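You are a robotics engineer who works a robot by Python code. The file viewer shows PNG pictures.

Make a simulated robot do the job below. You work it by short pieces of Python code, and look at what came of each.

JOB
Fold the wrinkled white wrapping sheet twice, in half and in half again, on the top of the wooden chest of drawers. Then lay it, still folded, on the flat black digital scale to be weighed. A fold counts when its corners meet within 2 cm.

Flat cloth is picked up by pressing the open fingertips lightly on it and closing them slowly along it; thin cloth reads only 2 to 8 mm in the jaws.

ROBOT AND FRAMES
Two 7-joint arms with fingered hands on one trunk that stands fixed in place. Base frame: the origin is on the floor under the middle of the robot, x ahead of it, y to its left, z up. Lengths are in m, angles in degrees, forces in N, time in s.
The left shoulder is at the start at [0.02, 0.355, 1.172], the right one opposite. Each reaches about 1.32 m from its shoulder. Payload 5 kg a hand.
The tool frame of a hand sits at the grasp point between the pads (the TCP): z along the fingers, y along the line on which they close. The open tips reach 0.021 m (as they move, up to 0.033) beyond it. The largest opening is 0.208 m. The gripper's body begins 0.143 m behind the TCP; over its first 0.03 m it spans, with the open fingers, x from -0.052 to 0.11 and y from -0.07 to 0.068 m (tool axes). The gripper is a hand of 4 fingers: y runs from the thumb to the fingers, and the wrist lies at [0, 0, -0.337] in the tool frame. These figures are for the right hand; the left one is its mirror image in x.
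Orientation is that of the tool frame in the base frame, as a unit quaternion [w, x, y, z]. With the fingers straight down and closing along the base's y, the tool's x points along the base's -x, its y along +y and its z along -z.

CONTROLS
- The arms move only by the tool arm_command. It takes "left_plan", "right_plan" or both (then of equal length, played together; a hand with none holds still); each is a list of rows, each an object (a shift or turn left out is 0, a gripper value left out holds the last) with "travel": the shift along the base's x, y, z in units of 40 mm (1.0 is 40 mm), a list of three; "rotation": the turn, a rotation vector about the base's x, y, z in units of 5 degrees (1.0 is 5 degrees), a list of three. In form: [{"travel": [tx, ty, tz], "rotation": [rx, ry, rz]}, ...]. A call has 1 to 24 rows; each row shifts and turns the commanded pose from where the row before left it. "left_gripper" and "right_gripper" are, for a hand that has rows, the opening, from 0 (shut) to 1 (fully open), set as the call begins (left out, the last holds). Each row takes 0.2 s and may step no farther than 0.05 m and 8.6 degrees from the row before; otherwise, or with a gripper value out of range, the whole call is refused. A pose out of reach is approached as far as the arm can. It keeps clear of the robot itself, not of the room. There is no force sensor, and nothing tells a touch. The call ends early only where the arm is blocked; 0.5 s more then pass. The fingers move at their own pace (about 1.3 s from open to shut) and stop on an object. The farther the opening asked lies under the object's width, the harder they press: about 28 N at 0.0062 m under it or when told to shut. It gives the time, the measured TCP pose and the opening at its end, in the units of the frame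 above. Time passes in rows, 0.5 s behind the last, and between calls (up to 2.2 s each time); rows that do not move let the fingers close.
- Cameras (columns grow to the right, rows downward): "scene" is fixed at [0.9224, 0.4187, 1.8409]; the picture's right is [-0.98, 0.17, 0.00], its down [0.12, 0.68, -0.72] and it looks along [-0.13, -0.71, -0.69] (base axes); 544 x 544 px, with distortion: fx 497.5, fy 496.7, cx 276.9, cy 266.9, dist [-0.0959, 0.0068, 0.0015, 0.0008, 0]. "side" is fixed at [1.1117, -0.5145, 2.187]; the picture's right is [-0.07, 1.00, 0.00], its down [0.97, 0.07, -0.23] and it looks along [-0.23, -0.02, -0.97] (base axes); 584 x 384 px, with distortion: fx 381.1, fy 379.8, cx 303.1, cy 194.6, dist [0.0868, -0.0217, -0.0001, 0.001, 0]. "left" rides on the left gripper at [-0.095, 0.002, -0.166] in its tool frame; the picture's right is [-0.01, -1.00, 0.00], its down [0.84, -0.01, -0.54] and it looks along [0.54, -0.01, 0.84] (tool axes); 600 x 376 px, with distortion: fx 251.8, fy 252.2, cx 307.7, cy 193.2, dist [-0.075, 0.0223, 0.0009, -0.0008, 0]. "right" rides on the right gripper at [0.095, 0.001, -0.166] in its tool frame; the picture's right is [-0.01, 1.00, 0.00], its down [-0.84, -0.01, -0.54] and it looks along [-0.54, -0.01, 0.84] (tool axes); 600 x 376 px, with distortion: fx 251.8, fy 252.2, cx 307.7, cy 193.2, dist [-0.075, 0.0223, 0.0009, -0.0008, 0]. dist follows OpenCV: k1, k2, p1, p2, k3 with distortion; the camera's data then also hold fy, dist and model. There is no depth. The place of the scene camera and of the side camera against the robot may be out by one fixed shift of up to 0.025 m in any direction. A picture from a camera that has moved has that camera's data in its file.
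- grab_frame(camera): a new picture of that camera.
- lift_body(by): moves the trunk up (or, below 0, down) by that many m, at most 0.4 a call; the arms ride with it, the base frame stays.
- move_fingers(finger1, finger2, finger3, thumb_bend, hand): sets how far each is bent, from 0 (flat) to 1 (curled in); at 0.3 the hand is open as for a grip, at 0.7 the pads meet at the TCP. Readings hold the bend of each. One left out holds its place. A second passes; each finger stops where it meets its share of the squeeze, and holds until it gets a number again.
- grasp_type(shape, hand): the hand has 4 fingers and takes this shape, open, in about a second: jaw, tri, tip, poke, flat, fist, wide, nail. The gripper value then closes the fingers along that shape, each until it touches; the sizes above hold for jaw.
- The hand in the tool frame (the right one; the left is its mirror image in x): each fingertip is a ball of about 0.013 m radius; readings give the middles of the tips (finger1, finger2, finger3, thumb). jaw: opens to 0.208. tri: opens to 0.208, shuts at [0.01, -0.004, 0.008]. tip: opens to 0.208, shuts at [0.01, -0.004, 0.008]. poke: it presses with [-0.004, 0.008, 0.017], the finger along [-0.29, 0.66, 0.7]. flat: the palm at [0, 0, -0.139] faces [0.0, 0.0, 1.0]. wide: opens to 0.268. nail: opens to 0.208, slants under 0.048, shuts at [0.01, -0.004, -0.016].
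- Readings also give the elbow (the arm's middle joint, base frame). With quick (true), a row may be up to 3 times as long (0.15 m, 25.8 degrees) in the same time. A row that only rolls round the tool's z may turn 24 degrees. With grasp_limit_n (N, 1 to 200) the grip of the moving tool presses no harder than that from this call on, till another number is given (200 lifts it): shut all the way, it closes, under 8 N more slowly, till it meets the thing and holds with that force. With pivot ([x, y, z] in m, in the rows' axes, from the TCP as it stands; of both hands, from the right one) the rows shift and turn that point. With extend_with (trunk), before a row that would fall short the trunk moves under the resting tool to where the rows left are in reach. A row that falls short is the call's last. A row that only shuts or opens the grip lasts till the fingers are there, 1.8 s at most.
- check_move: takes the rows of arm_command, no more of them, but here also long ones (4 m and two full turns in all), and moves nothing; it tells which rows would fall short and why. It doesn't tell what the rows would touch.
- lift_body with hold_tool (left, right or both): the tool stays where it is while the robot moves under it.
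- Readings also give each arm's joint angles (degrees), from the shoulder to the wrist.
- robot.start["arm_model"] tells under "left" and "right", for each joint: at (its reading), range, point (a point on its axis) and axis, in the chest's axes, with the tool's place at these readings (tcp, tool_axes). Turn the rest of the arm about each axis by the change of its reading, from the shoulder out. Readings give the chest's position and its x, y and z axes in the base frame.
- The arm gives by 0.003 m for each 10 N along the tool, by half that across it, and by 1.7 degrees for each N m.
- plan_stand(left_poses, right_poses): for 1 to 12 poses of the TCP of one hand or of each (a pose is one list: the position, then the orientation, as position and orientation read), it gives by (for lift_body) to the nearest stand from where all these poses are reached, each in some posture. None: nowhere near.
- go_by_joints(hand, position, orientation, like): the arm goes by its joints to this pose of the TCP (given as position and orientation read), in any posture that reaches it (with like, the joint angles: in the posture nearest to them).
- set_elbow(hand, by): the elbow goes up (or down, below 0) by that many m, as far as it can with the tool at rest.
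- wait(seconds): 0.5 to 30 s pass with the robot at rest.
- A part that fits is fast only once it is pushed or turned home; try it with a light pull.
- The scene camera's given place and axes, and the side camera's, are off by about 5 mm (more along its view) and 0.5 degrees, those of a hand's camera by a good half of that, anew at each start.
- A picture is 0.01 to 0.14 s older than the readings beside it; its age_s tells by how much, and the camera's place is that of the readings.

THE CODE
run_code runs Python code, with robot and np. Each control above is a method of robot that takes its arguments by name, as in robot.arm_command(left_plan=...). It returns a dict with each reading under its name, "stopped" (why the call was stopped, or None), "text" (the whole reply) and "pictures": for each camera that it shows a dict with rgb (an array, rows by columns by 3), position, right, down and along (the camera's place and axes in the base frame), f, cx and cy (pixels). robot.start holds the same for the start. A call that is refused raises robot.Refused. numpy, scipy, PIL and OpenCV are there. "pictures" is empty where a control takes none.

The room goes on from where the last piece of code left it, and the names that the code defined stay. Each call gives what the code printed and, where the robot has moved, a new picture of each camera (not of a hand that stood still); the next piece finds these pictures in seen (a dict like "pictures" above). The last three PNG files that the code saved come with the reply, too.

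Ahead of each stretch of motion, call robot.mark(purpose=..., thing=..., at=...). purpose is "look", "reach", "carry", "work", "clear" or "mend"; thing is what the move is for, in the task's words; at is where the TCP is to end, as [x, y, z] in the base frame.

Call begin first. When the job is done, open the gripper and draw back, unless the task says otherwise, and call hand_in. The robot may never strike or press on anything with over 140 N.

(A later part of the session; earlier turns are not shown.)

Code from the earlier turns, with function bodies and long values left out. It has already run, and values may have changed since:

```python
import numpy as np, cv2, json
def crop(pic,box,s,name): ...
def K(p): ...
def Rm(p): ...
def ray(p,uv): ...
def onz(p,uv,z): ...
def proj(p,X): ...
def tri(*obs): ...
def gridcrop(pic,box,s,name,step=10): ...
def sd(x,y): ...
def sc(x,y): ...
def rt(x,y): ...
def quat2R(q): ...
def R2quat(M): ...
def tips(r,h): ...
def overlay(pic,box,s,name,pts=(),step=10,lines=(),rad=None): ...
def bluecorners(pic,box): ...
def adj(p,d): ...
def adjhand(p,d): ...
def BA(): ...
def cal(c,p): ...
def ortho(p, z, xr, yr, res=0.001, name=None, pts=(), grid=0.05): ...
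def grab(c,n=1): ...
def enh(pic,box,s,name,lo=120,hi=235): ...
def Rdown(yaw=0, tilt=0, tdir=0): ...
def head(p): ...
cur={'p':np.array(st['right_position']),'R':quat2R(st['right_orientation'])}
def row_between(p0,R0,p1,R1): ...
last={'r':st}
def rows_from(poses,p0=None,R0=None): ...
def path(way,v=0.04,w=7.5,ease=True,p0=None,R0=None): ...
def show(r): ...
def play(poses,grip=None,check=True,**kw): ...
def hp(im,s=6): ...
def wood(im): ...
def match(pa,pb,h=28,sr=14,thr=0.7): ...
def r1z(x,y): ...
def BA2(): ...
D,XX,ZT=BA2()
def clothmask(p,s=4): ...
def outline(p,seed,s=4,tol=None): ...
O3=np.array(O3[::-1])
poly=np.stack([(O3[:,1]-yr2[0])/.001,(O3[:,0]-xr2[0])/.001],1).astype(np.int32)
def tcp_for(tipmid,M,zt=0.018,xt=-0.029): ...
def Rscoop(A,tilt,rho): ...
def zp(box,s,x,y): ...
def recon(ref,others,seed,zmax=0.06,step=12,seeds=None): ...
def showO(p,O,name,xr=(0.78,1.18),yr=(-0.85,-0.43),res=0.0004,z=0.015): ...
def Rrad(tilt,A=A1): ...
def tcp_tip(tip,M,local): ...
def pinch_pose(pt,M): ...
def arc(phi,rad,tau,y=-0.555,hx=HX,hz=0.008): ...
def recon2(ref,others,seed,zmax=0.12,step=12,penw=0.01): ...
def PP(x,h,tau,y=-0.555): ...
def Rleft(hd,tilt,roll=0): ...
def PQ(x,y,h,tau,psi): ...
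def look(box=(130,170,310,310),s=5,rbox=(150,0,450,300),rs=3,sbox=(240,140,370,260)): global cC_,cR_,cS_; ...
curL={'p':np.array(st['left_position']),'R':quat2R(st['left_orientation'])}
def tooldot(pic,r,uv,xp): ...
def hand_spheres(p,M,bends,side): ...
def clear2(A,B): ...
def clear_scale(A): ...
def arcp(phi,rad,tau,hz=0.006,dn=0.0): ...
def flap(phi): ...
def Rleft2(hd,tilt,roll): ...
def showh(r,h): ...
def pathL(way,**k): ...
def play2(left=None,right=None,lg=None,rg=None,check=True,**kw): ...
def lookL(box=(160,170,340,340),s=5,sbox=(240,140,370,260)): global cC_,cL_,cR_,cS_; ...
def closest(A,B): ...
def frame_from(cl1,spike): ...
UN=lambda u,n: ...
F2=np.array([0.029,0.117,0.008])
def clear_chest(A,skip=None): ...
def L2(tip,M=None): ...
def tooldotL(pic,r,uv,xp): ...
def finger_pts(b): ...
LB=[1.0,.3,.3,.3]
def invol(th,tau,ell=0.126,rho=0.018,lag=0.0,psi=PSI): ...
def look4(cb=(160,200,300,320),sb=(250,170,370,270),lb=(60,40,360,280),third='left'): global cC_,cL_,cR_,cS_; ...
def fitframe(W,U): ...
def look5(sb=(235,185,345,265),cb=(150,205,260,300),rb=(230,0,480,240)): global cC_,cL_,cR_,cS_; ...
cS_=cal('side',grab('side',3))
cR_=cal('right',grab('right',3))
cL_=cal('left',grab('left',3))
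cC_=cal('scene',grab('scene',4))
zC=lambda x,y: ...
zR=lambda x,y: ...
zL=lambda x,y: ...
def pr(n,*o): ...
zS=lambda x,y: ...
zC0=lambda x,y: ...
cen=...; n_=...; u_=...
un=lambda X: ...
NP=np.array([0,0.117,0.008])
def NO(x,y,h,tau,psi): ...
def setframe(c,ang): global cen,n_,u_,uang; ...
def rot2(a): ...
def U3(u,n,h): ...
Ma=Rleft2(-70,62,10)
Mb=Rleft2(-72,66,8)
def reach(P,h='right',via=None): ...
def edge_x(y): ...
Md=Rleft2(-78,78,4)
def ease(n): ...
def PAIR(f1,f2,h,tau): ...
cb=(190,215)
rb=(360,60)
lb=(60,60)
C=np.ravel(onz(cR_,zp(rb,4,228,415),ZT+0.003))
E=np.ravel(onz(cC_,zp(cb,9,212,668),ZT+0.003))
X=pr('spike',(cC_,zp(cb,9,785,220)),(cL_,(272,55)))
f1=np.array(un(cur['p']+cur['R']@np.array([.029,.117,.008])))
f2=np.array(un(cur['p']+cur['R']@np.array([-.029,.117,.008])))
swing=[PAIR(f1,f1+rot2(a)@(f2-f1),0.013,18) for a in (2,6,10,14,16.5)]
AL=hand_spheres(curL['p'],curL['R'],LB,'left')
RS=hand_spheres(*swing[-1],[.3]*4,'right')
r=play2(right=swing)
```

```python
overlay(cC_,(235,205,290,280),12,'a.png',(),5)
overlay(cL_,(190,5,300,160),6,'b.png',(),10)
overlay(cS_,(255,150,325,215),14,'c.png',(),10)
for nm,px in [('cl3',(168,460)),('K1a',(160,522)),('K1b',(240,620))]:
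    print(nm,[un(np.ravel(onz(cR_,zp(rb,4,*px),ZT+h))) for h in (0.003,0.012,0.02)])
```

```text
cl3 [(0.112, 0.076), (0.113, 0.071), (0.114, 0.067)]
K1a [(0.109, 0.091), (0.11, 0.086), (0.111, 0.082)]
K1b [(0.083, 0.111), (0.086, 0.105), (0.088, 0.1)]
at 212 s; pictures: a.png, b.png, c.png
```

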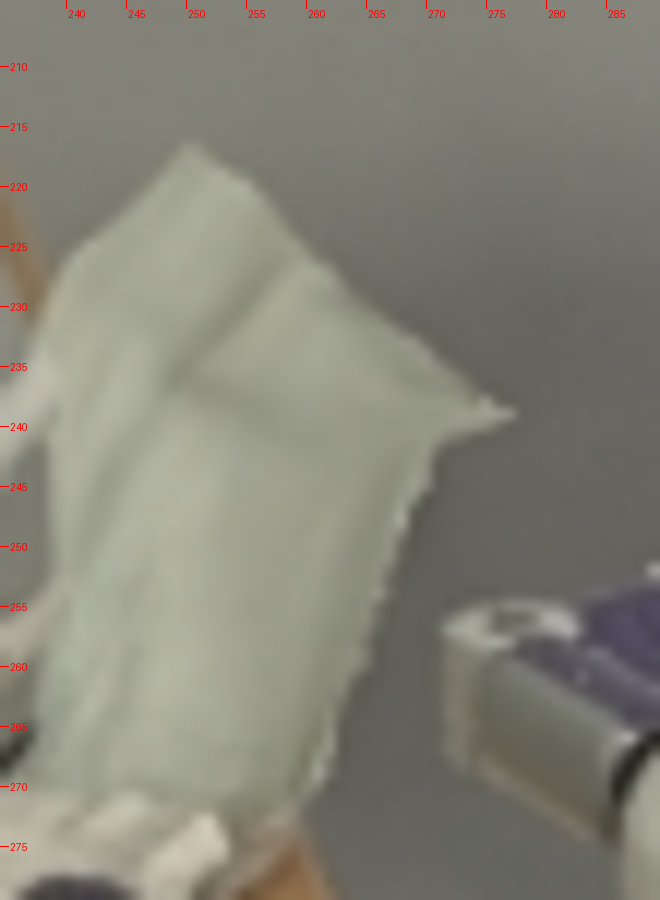

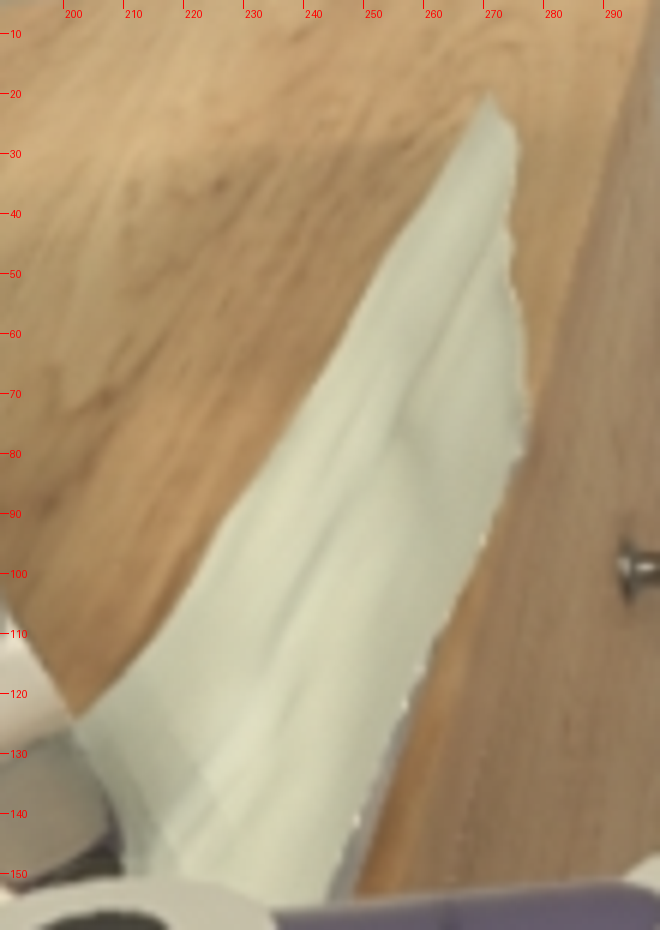

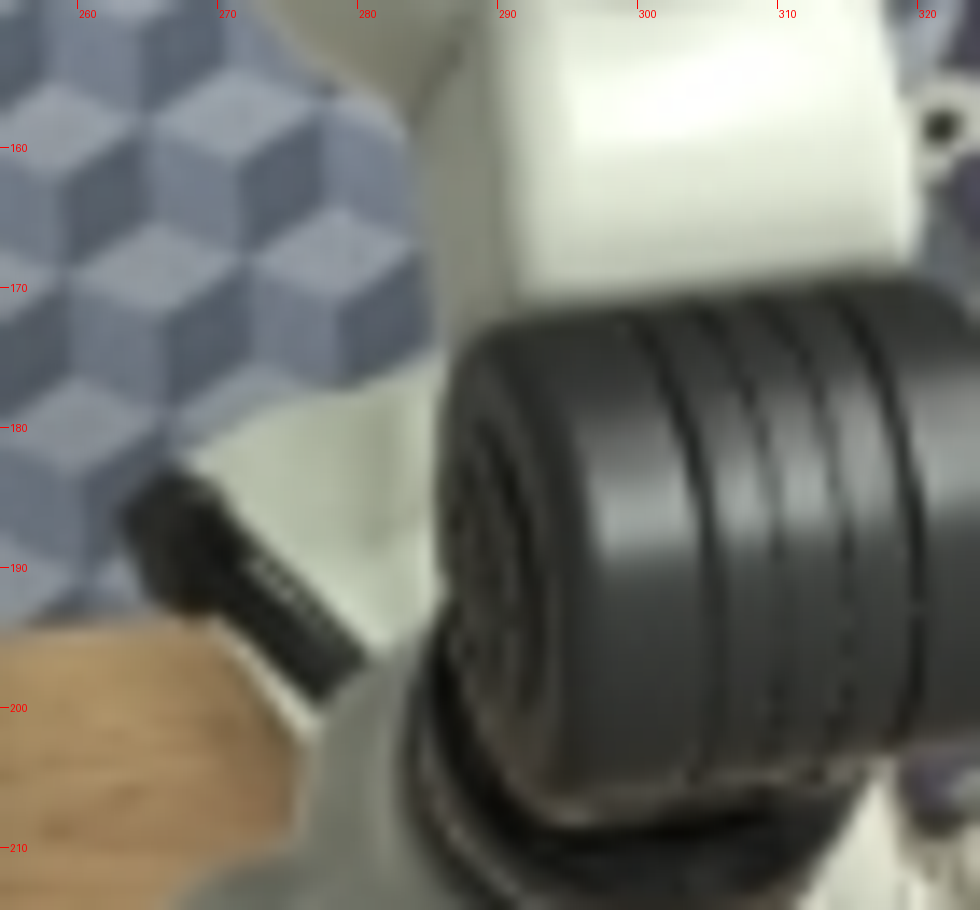

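```python
sp=pr('spike',(cC_,(277,238.7)),(cL_,(276.5,78)));print(un(sp))
c1=pr('cl1',(cC_,(249.8,216.2)),(cL_,(270.5,19.5)));print(un(c1))
for v in (84,90,96):
    X=pr('base',(cC_,(270.2,241)),(cL_,(274-(v-84)*0.45,v)));print(un(X))
cl2=U3(0.088,0.034,0.004)
print(np.linalg.norm(sp-cl2),np.linalg.norm(sp-c1),np.hypot(0.13,0.026),np.hypot(0.106,0.123))
```

```text
spike [ 0.754 -0.532  1.05 ] h 99 [[0.0, -0.2], [-0.2, 0.8]]
(-0.01, -0.043)
cl1 [ 0.807 -0.655  1.033] h 81 [[-0.1, 0.1], [0.2, -0.4]]
(0.117, -0.089)
base [ 0.768 -0.552  1.03 ] h 79 [[0.1, -0.8], [-0.6, 3.1]]
(0.014, -0.046)
base [ 0.769 -0.549  1.03 ] h 78 [[-0.0, 0.0], [0.0, -0.1]]
(0.013, -0.044)
base [ 0.769 -0.545  1.03 ] h 79 [[-0.0, 0.9], [0.4, -3.3]]
(0.011, -0.041)
0.15643675654163225 0.13577107870164543 0.13257450735341242 0.1623730273167314
at 212 s; pictures: none, as the robot has not moved
```

```python
tl=curL['p']+curL['R']@F2
upL=pathL([L2(tl+[-0.003,0.004,0.014],Mb),L2([0.83,-0.435,ZT+0.055],Mb),L2([0.79,-0.355,ZT+0.055],Md)],v=0.03,w=5)
g2=f1+rot2(16.5)@(f2-f1)
way=[PAIR(f1,g2,0.024,18),PAIR(f1+[0.008,0.004],g2+[0.012,0.004],0.043,20),PAIR((0.127,0.048),(0.124,0.106),0.04,26),PAIR((0.132,0.05),(0.129,0.108),0.024,26),PAIR((0.132,0.05),(0.129,0.108),0.0115,26)]
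ps=path(way,v=0.02,w=5)
print(len(upL),len(ps),min(clear_scale(hand_spheres(p,M,LB,'left')) for p,M in upL))
robot.mark(purpose='look',thing='white wrapping sheet (feel for its corner)',at=list(map(float,ps[-1][0])))
r=play2(left=upL,right=ps)
if r:
    print([(un(t),round(t[2]-ZT,4)) for t in tips(r,'right')[:2]])
    look5(sb=(255,150,345,240),cb=(190,205,290,305),rb=(360,20,600,260))
    overlay(cL_,(100,30,300,190),6,'c.png',(),10)
    cC_a,cL_a,cS_a=cC_,cL_,cS_
```

```text
7 7 0.021379838203210065
NOT IN REACH right hand would fall short: row 6 (row 6: joint 1, 2 at its end (1 is at the shoulder); short by 0.019 m and 0.0 degrees; another posture of the arm reaches the last pose; with extend_with the robot looks for a place from which the rows are in reach)
left fingertips at the last pose, as now bent (base frame): [[0.625, -0.323, 1.069], [0.791, -0.356, 1.006], [0.562, -0.401, 0.99], [0.552, -0.414, 1.047]]
right fingertips at the last pose, as now bent (base frame): [[0.919, -0.572, 0.962], [0.96, -0.531, 0.962], [1.111, -0.677, 1.064], [1.069, -0.719, 1.065]]
at 212 s; pictures: scene, side
```

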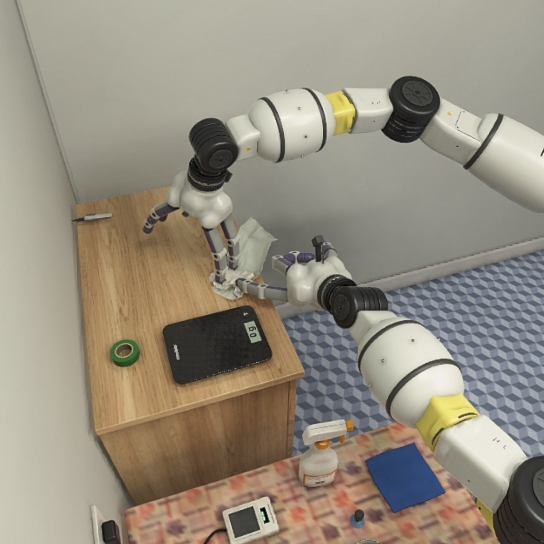

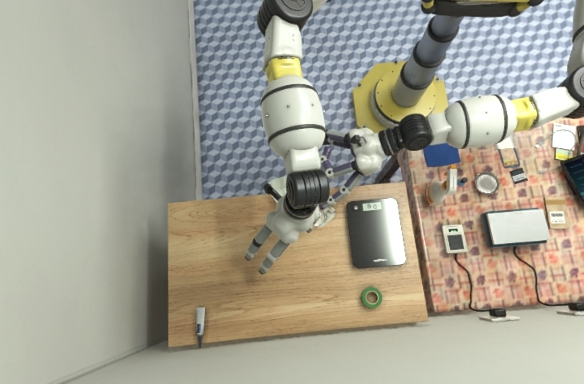

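```python
way=[PAIR(f1,g2,0.025,19),PAIR(f1+[0.008,0.004],g2+[0.012,0.004],0.047,23),PAIR((0.130,0.049),(0.127,0.107),0.048,33)]
ps=path(way,v=0.02,w=5)
dn=[PAIR((0.133,0.05),(0.130,0.108),h,33) for h in (0.038,0.026,0.016,0.0115)]
dr=[PAIR((0.133+s,0.05),(0.130+s,0.108),0.0115,33) for s in (0.004,0.009,0.012)]
t=robot.check_move(right_plan=rows_from(ps+dn+dr))['text']; print(t[:200])
if t.startswith('every'):
    robot.mark(purpose='look',thing='white wrapping sheet (feel for its corner)',at=list(map(float,dn[-1][0])))
    r=play2(left=upL,right=ps)
    print([(un(t),round(t[2]-ZT,4)) for t in tips(r,'right')[:2]])
    look5(sb=(255,150,345,240),cb=(190,205,290,305),rb=(360,20,600,260))
    overlay(cL_,(100,30,300,190),6,'c.png',(),10)
    cC_a,cL_a,cS_a,cR_a=cC_,cL_,cS_,cR_
```

```text
every row is in reach
right fingertips at the last pose, as now bent (base frame): [[0.928, -0.581, 0.962], [0.969, -0.54, 0.962], [1.109, -0.676, 1.089], [1.068, -0.718, 1.09]]
left t 213.9 stopped None p [0.675, -0.3775, 1.0265] err mm [ 1.9 -1.2 -1.7] rot err [ 0.1 -0.  -0.1] gap 0.1033
  joints [82.3, 10.3, -89.3, 94.7, -124.7, 13.3, -66.3] elbow [0.5249, 0.412, 1.1036] bend [1.0, 0.3, 0.3, 0.3]
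  tips [[0.6252, -0.3232, 1.0675], [0.7918, -0.356, 1.0053], [0.5626, -0.4014, 0.9883], [0.553, -0.415, 1.045]]
right t 213.9 stopped None p [1.005, -0.6155, 1.07] err mm [0.7 0.  0.3] rot err [ 0.2 -0.   0.1] gap 0.2076
  joints [-61.4, 146.1, 55.0, 61.4, -91.3, 72.6, 69.0] elbow [0.4154, -0.613, 1.3639] bend [0.3, 0.3, 0.3, 0.3]
  tips [[0.9178, -0.5714, 1.0006], [0.9578, -0.5298, 1.0004], [1.0991, -0.6667, 1.1259], [1.058, -0.7089, 1.1269]]
[((0.131, 0.05), np.float64(0.0494)), ((0.128, 0.107), np.float64(0.0492))]
at 214 s; pictures: scene, right, left, side, a.png, b.png, c.png
```

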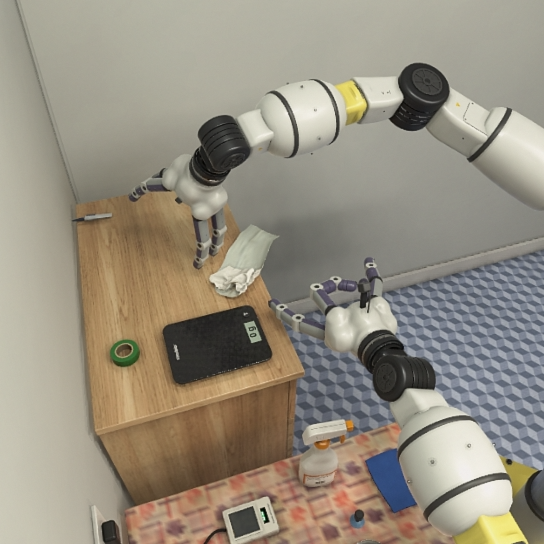

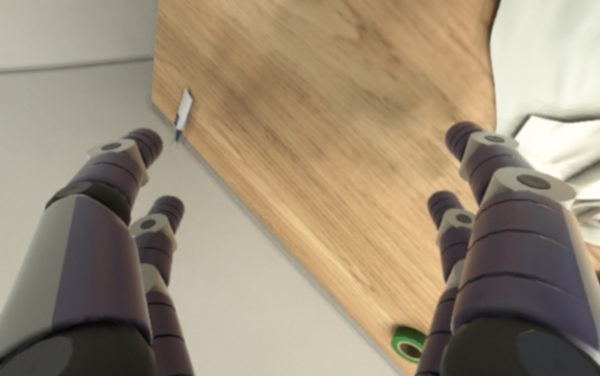

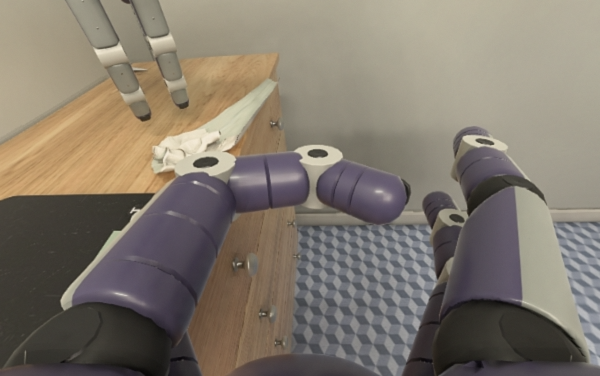

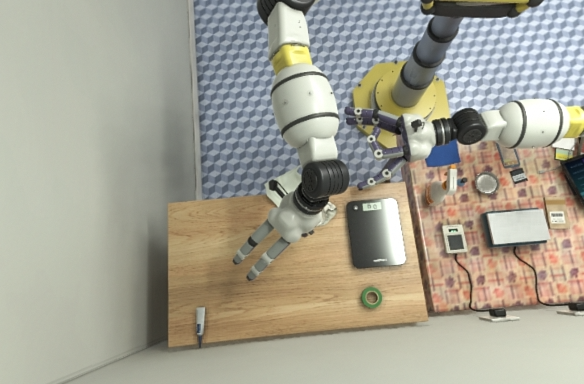

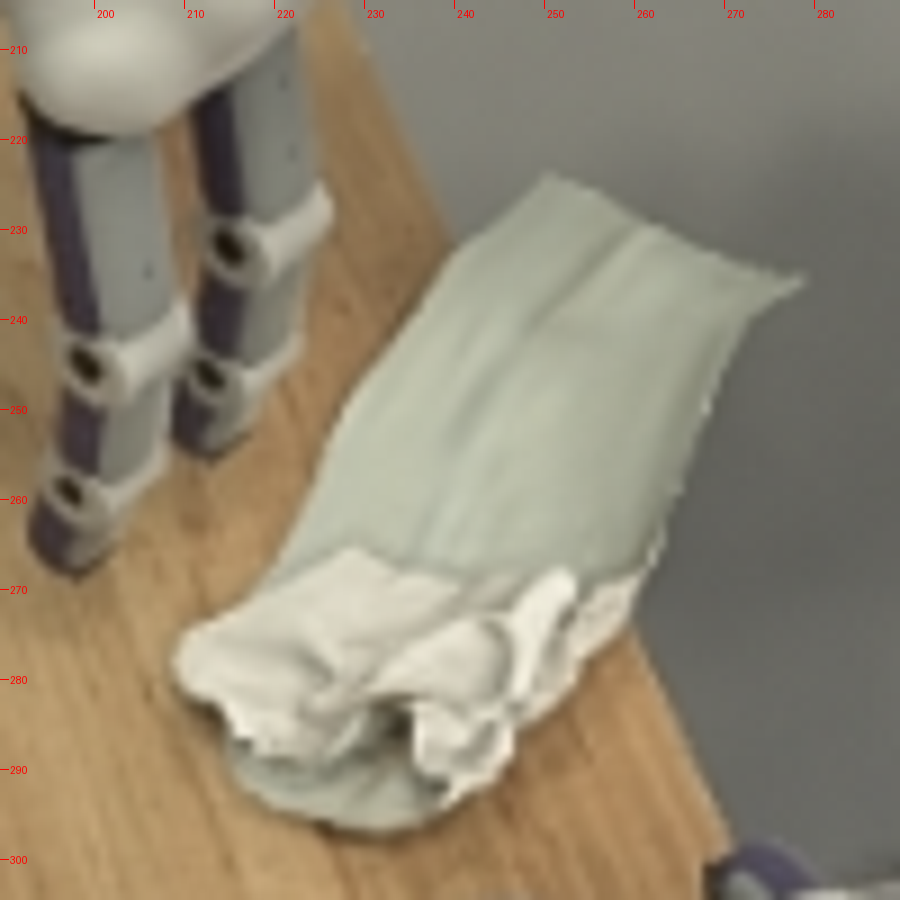

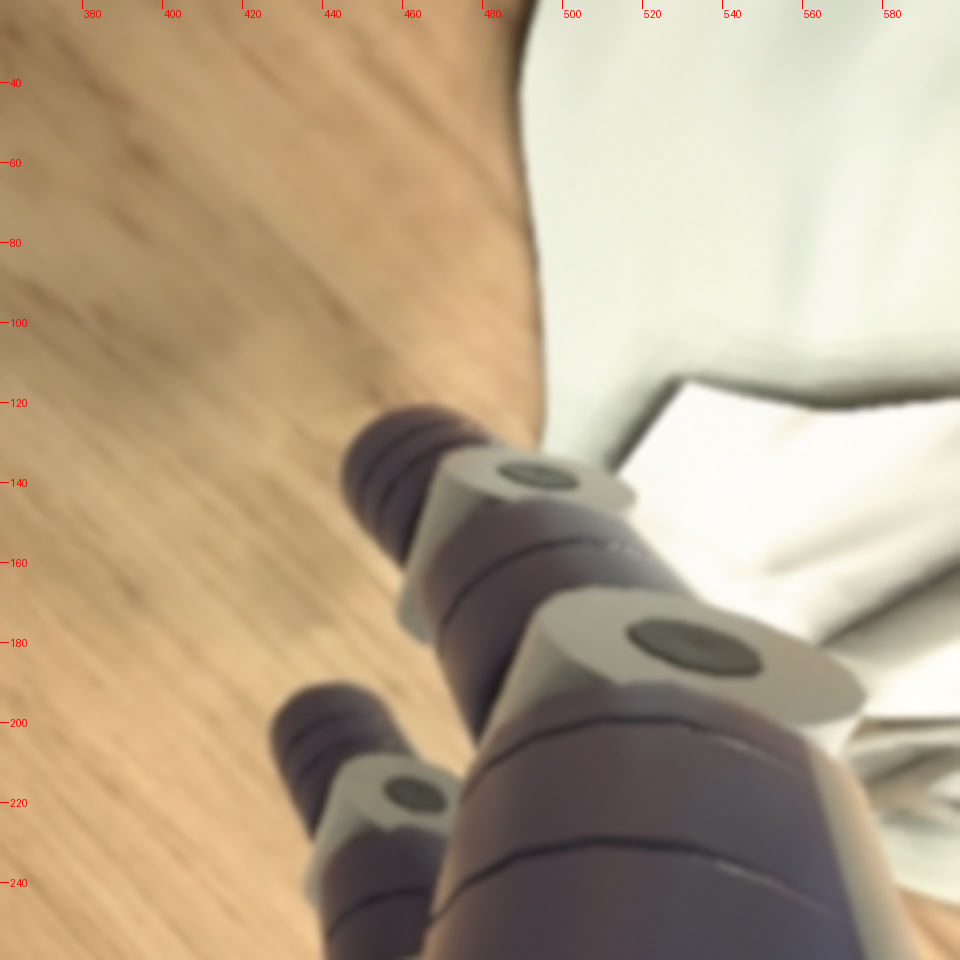

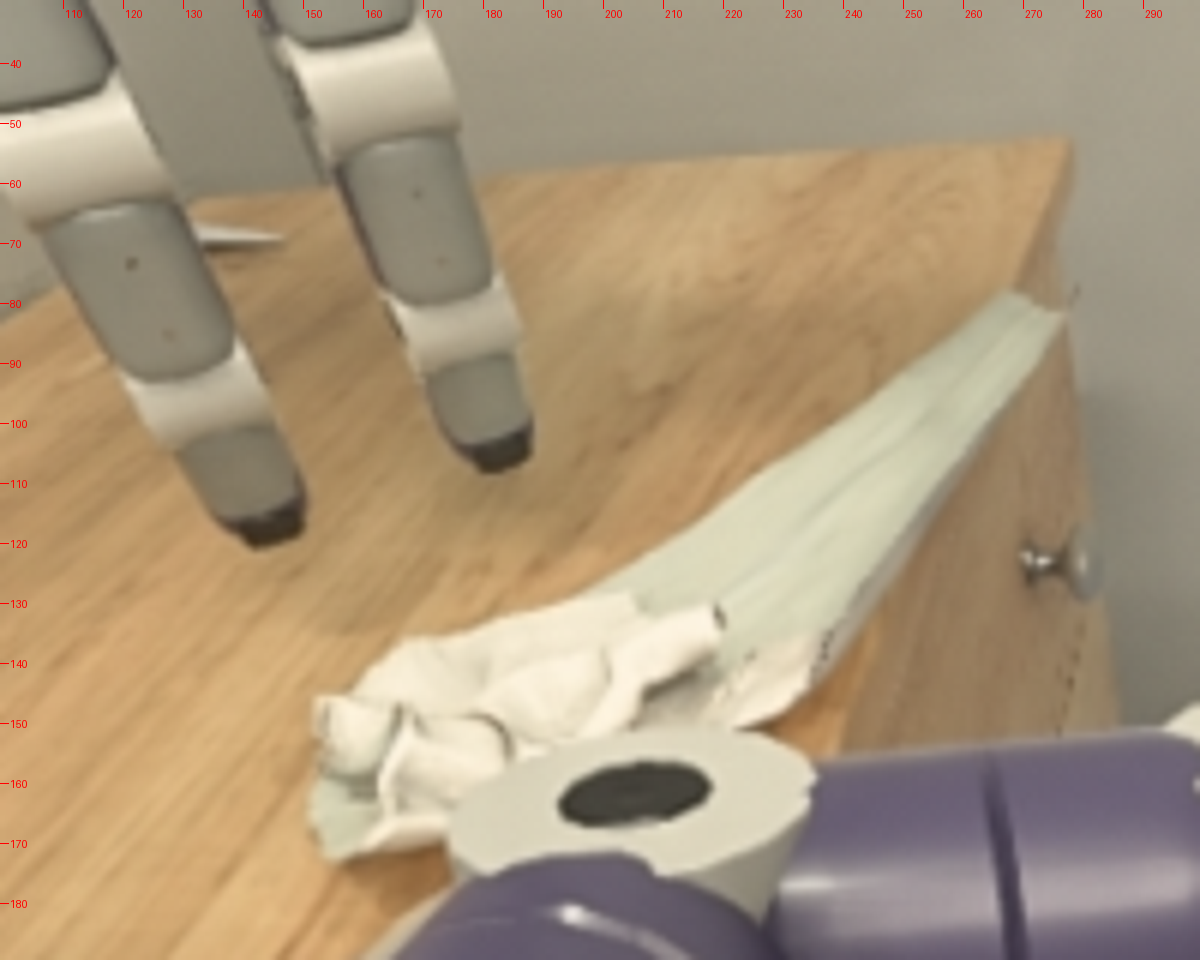

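```python
rb=(360,20); cb=(190,205); lb=(100,30)
C=np.ravel(onz(cR_,(495.5,124),ZT+0.003)); B=np.ravel(onz(cR_,(489.5,43),ZT+0.003)); E=np.ravel(onz(cC_,zp(cb,9,240,785),ZT+0.006))
print(un(C),un(B),un(E))
X=pr('cl2',(cC_,zp(cb,9,355,546)),(cR_,zp(rb,4,686,378)),(cL_,zp(lb,6,632,594)));print(un(X))
X=pr('K1a',(cC_,zp(cb,9,175,665)),(cL_,zp(lb,6,365,670)));print(un(X))
X=pr('cl3',(cC_,zp(cb,9,187,632)),(cL_,zp(lb,6,405,638)));print(un(X))
X=pr('spike',(cC_,zp(cb,9,806,279)),(cL_,zp(lb,6,1078,290)));print(un(X))
X=pr('cl1',(cC_,zp(cb,9,550,173)),(cL_,zp(lb,6,1010,291)));print(un(X))
```

```text
(0.111, 0.045) (0.135, -0.011) (0.053, 0.124)
cl2 [ 0.878 -0.554  0.957] h 5 [[-0.0, 0.2], [0.0, -0.2], [0.0, -0.4]]
(0.091, 0.033)
K1a [ 0.934 -0.513  0.957] h 5 [[-0.0, 0.3], [0.1, -0.5]]
(0.099, 0.101)
cl3 [ 0.929 -0.525  0.958] h 7 [[-0.0, 0.1], [0.0, -0.2]]
(0.105, 0.09)
spike [ 0.744 -0.559  1.035] h 84 [[-0.1, 0.1], [0.2, -0.3]]
(0.004, -0.069)
cl1 [ 0.804 -0.674  0.992] h 41 [[-0.0, 0.1], [0.0, -0.1]]
(0.128, -0.104)
at 214 s; pictures: none, as the robot has not moved
```

```python
dn=[PAIR((0.132,0.049),(0.125,0.1065),h,33) for h in (0.040,0.028,0.017,0.0115)]
dr=[PAIR((0.132+s,0.049),(0.125+s,0.1065),0.0115,33) for s in (0.003,0.007,0.010)]
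robot.mark(purpose='look',thing='white wrapping sheet (feel for its corner)',at=list(map(float,dr[-1][0])))
r=play2(right=dn+dr)
print([(un(t),round(t[2]-ZT,4)) for t in tips(r,'right')[:2]])
look5(sb=(255,150,345,240),cb=(190,205,290,305),rb=(360,20,600,260))
overlay(cL_,(100,30,300,190),6,'c.png',(),10)
```

```text
right t 215.6 stopped None p [1.014, -0.6155, 1.0335] err mm [-1.3  2.7  0.3] rot err [0.9 0.8 0. ] gap 0.2077
  joints [-63.9, 145.3, 55.6, 60.9, -91.0, 69.5, 65.0] elbow [0.4211, -0.6205, 1.3421] bend [0.29, 0.3, 0.3, 0.3]
  tips [[0.9216, -0.5753, 0.964], [0.9601, -0.5324, 0.9656], [1.1121, -0.6608, 1.0875], [1.074, -0.7057, 1.0885]]
[((0.136, 0.05), np.float64(0.0127)), ((0.131, 0.107), np.float64(0.0144))]
at 216 s; pictures: scene, right, side, a.png, b.png, c.png
```

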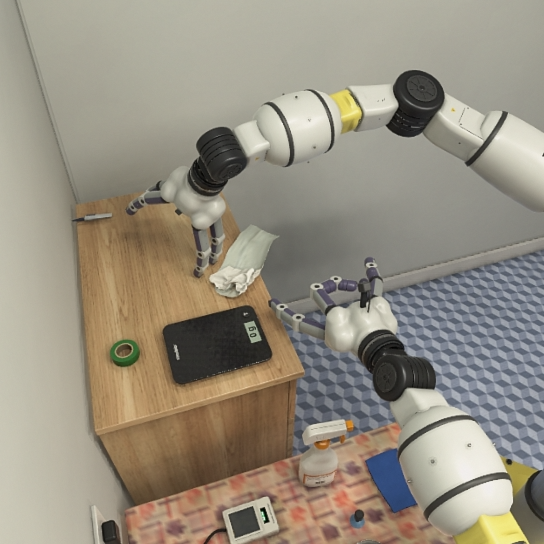

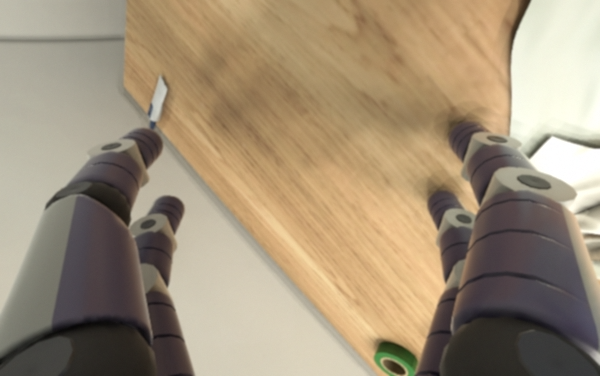

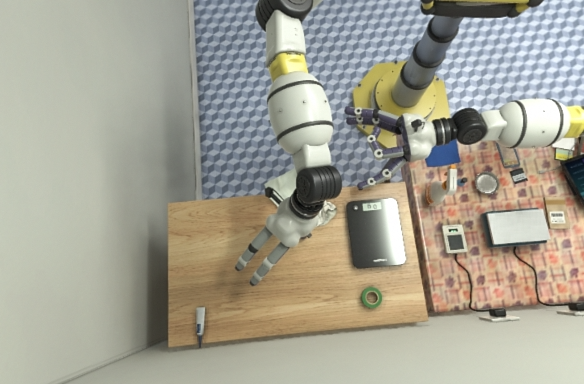

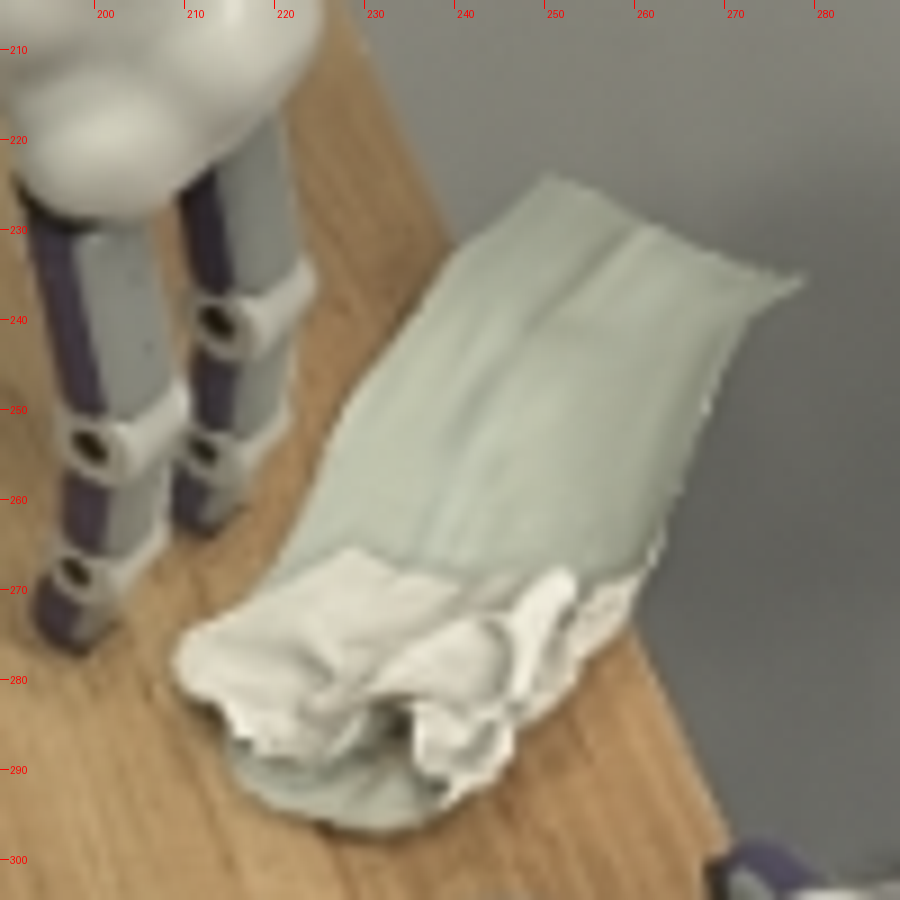

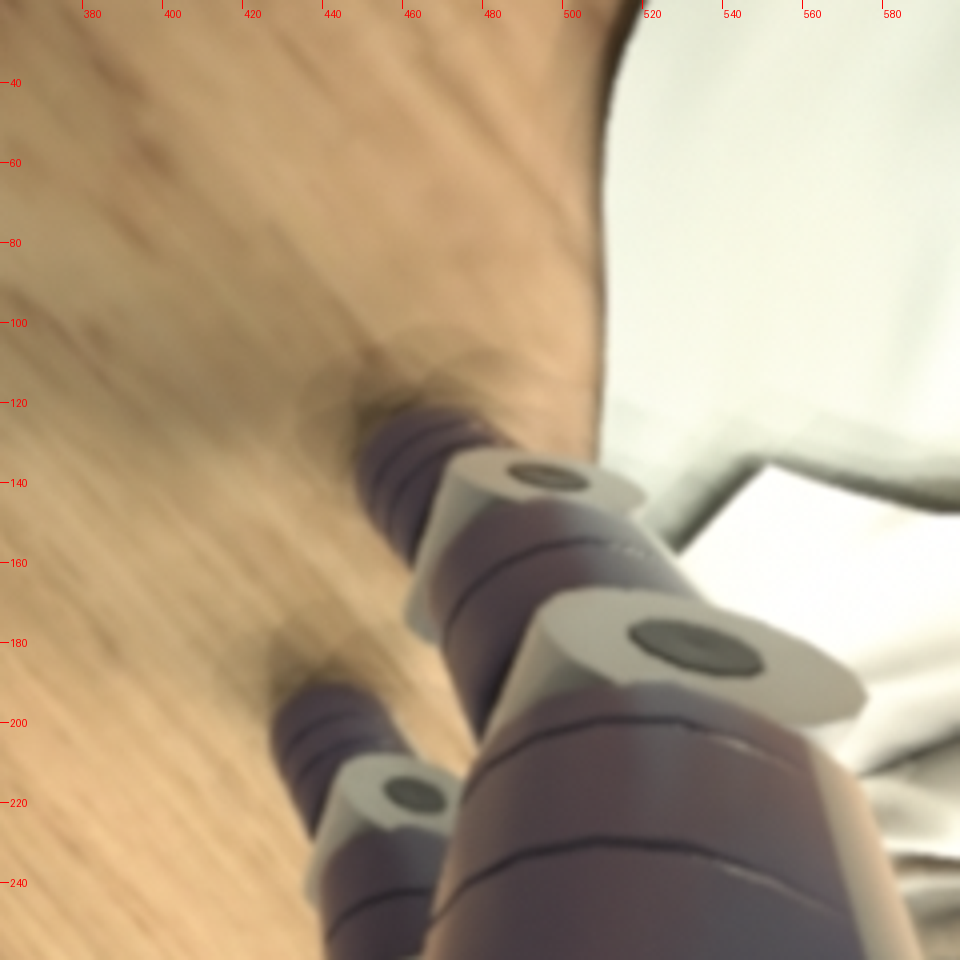

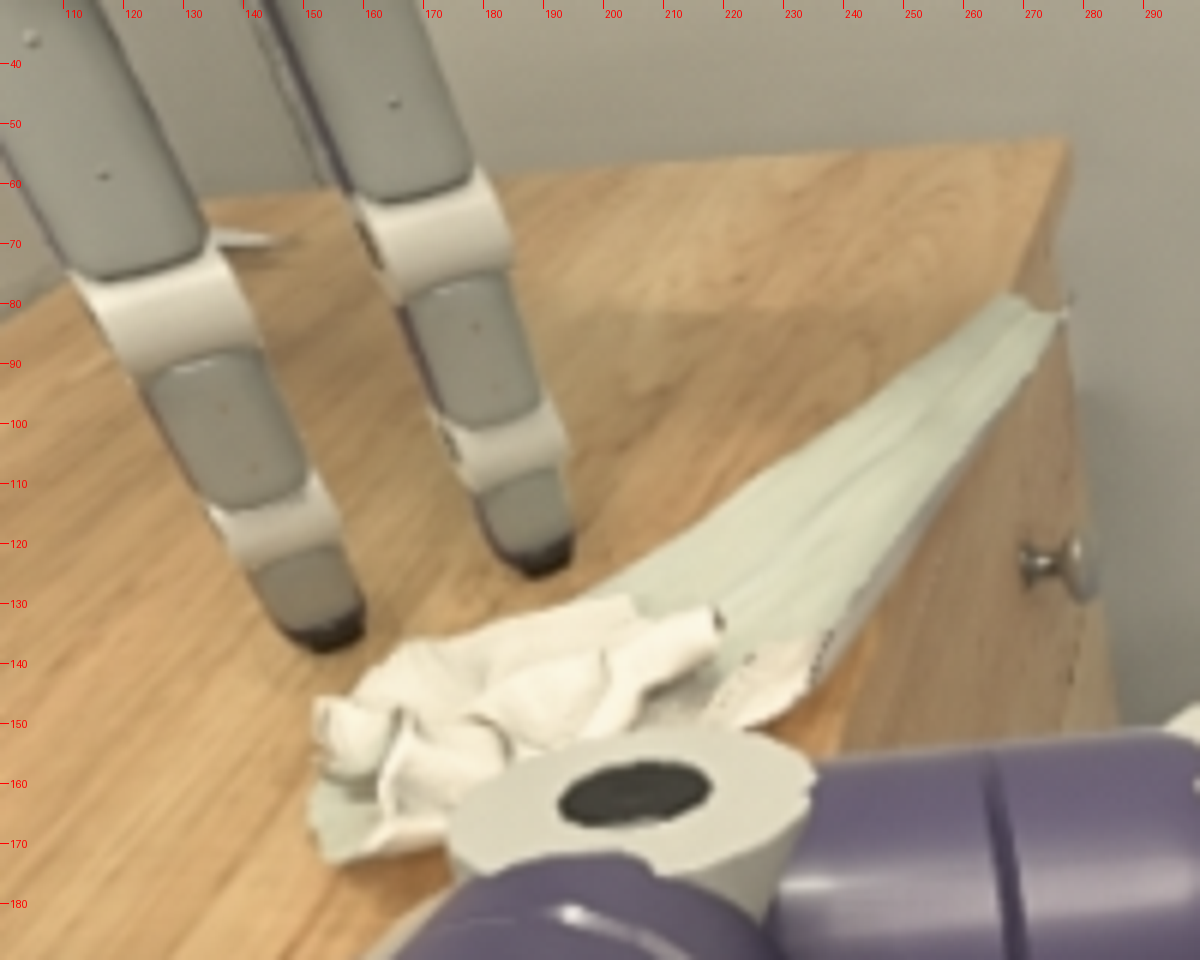

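```python
piv=UN(0.09,0.03); setframe([0,0],-42); setframe(piv-0.09*u_-0.03*n_,-42)
G={}
G['cl2']=np.array([0.878,-0.554,0.957]);G['K1a']=np.array([0.934,-0.513,0.957]);G['cl3']=np.array([0.929,-0.525,0.958]);G['spike']=np.array([0.744,-0.559,1.035]);G['cl1']=np.array([0.804,-0.674,0.992])
G['kink']=pr('kink',(cC_,zp(cb,9,565,568)),(cL_,zp(lb,6,718,607)))
G['tail']=pr('tail',(cC_,zp(cb,9,637,578)),(cL_,zp(lb,6,830,632)))
G['creaseL']=pr('creaseL',(cC_,zp(cb,9,447,805)),(cL_,zp(lb,6,372,832)))
G['humpL']=pr('humpL',(cC_,zp(cb,9,415,705)),(cL_,zp(lb,6,412,727)))
G['edgeL']=pr('flap left edge',(cC_,zp(cb,9,235,735)),(cL_,zp(lb,6,320,700)))
G['elbow']=E;G['C']=C;G['B']=B
for k,v in G.items(): print(k,un(v),round((v[2]-ZT)*1000))
print(np.round(poly[:3],3),np.round(O3[:3],3))
F1=np.array([-0.029,0.117,0.008])
def L1(tip,M): return (np.array(tip)-M@F1,M)
print(tips(last['r'],'right') if False else '', (Md@F2).round(3),(Md@F1).round(3))
for hd,tl_,ro in [(-78,78,0),(-80,80,0),(-76,76,-4),(-84,80,0)]:
    M=Rleft2(hd,tl_,ro)
    for tip in ([0.842,-0.535,ZT+0.016],[0.842,-0.55,ZT+0.016],[0.836,-0.52,ZT+0.016]):
        P=L1(tip,M); A=hand_spheres(P[0],P[1],[.3,1,.3,.3],'left')
        t=robot.check_move(left_plan=rows_from([P],curL['p'],curL['R']))['text']
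        print(hd,tl_,ro,tip[:2],P[0].round(3),'scale',round(clear_scale(A),3),'chest',round(clear_chest(A,0),3),t[:21] if t.startswith('every') else t[:130])
```

```text
kink [ 0.822 -0.506  0.985] h 33 [[-0.0, 0.0], [0.0, -0.1]]
tail [ 0.801 -0.512  0.974] h 23 [[0.1, -0.6], [-0.4, 1.0]]
creaseL [ 0.865 -0.428  0.977] h 26 [[-0.0, -0.3], [-0.1, 0.6]]
humpL [ 0.87  -0.457  0.985] h 34 [[-0.0, 0.6], [0.2, -1.1]]
flap left edge [ 0.918 -0.477  0.968] h 17 [[0.0, -1.5], [-0.6, 2.6]]
cl2 (0.091, 0.032) 6
K1a (0.105, 0.1) 6
cl3 (0.11, 0.088) 7
spike (-0.005, -0.061) 84
cl1 (0.117, -0.106) 41
kink (0.017, 0.031) 33
tail (0.006, 0.012) 23
creaseL (-0.003, 0.117) 26
humpL (0.02, 0.099) 34
edgeL (0.07, 0.116) 17
elbow (0.061, 0.127) 6
C (0.112, 0.044) 3
B (0.131, -0.015) 3
[[ 74 325]
 [ 83 324]
 [ 91 323]] [[ 1.126 -0.705  0.991]
 [ 1.125 -0.697  0.991]
 [ 1.123 -0.688  0.99 ]]
 [ 0.117  0.021 -0.022] [0.115 0.009 0.035]
-78 78 0 [0.842, -0.535] [ 0.725 -0.546  0.941] scale 0.05 chest 0.018 every row is in reach
-78 78 0 [0.842, -0.55] [ 0.725 -0.561  0.941] scale 0.063 chest 0.021 every row is in reach
-78 78 0 [0.836, -0.52] [ 0.719 -0.531  0.941] scale 0.041 chest 0.022 every row is in reach
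-80 80 0 [0.842, -0.535] [ 0.725 -0.543  0.94 ] scale 0.046 chest 0.012 every row is in reach
-80 80 0 [0.842, -0.55] [ 0.725 -0.558  0.94 ] scale 0.058 chest 0.015 every row is in reach
-80 80 0 [0.836, -0.52] [ 0.719 -0.528  0.94 ] scale 0.038 chest 0.016 every row is in reach
-76 76 -4 [0.842, -0.535] [ 0.724 -0.551  0.949] scale 0.055 chest 0.028 every row is in reach
-76 76 -4 [0.842, -0.55] [ 0.724 -0.566  0.949] scale 0.067 chest 0.031 every row is in reach
-76 76 -4 [0.836, -0.52] [ 0.718 -0.536  0.949] scale 0.045 chest 0.032 every row is in reach
-84 80 0 [0.842, -0.535] [ 0.724 -0.534  0.94 ] scale 0.04 chest -0.002 every row is in reach
-84 80 0 [0.842, -0.55] [ 0.724 -0.549  0.94 ] scale 0.049 chest 0.0 every row is in reach
-84 80 0 [0.836, -0.52] [ 0.718 -0.519  0.94 ] scale 0.033 chest 0.001 every row is in reach
at 216 s; pictures: scene, side
```

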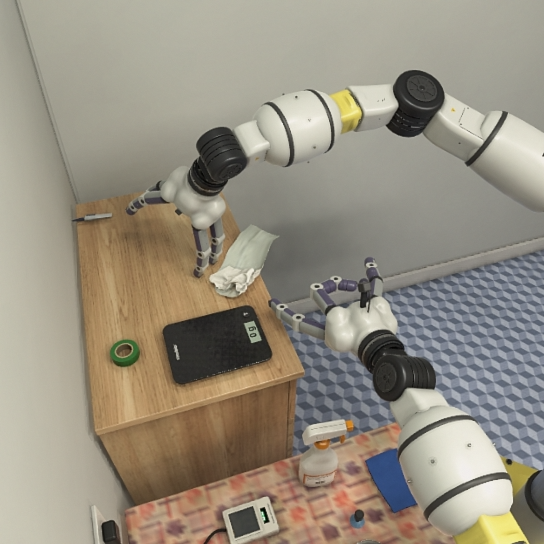

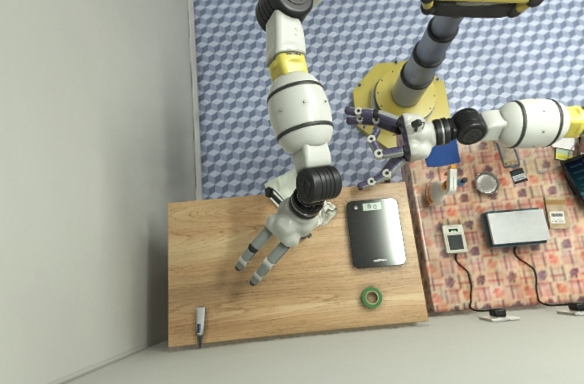

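```python
setframe(cen+0.006*n_,uang)
q1,q2=np.array([0.102,0.026]),np.array([0.090,0.083])
npt=cur['p']+cur['R']@NP; psi=np.degrees(np.arctan2(cur['R'][1,2],cur['R'][0,2]))
way=[NO(npt[0]-0.002,npt[1]+0.002,0.024,32,psi),PAIR(q1+[0.012,0.008],q2+[0.014,0.008],0.04,28),PAIR(q1,q2,0.03,24),PAIR(q1,q2,0.0135,23)]
ps=path(way,v=0.014,w=4)
uT=-68; uvec=np.array([np.cos(np.radians(uT)),np.sin(np.radians(uT))]); nvec=np.array([-uvec[1],uvec[0]])
cenT=np.array([0.846,-0.545])-0.07*uvec-0.016*nvec
m=(q1+q2)/2; pA=UN(*m); pB=cenT+m[0]*uvec+m[1]*nvec; d=UN(*q2)-UN(*q1); psiA=np.degrees(np.arctan2(d[1],d[0]))-90
turn=[NO(*(pA+(pB-pA)*s),0.0135,23-5*s,psiA+(uT-uang)*s) for s in ease(8)]
print(len(ps),pA,pB,psiA)
robot.mark(purpose='work',thing='white wrapping sheet (turn it for the second fold)',at=list(map(float,turn[-1][0])))
r=play2(right=ps+[ps[-1]]+turn)
if r:
    setframe(cenT,uT)
    print([(un(t),round(t[2]-ZT,4)) for t in tips(r,'right')[:2]])
    look5(sb=(255,150,345,240),cb=(195,205,305,305),rb=(360,20,600,260))
    overlay(cL_,(100,30,320,190),5,'c.png',(),10)
```

```text
7 [ 0.90039768 -0.53629375] [ 0.89143635 -0.55468443] -30.11134196037208
right t 219.2 stopped None p [0.9528, -0.6448, 1.0077] err mm [ 0.7  0.2 -0.8] rot err [ 0.3 -0.2  0.1] gap 0.2077
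  joints [-65.8, 145.0, 56.7, 52.9, -79.7, 80.7, 69.2] elbow [0.4255, -0.6205, 1.3332] bend [0.3, 0.3, 0.3, 0.3]
  tips [[0.8686, -0.572, 0.9627], [0.9164, -0.5388, 0.9647], [1.0402, -0.7236, 1.0351], [0.9913, -0.7565, 1.036]]
[((0.104, 0.027), np.float64(0.0114)), ((0.091, 0.084), np.float64(0.0135))]
at 219 s; pictures: scene, right, side, a.png, b.png, c.png
```

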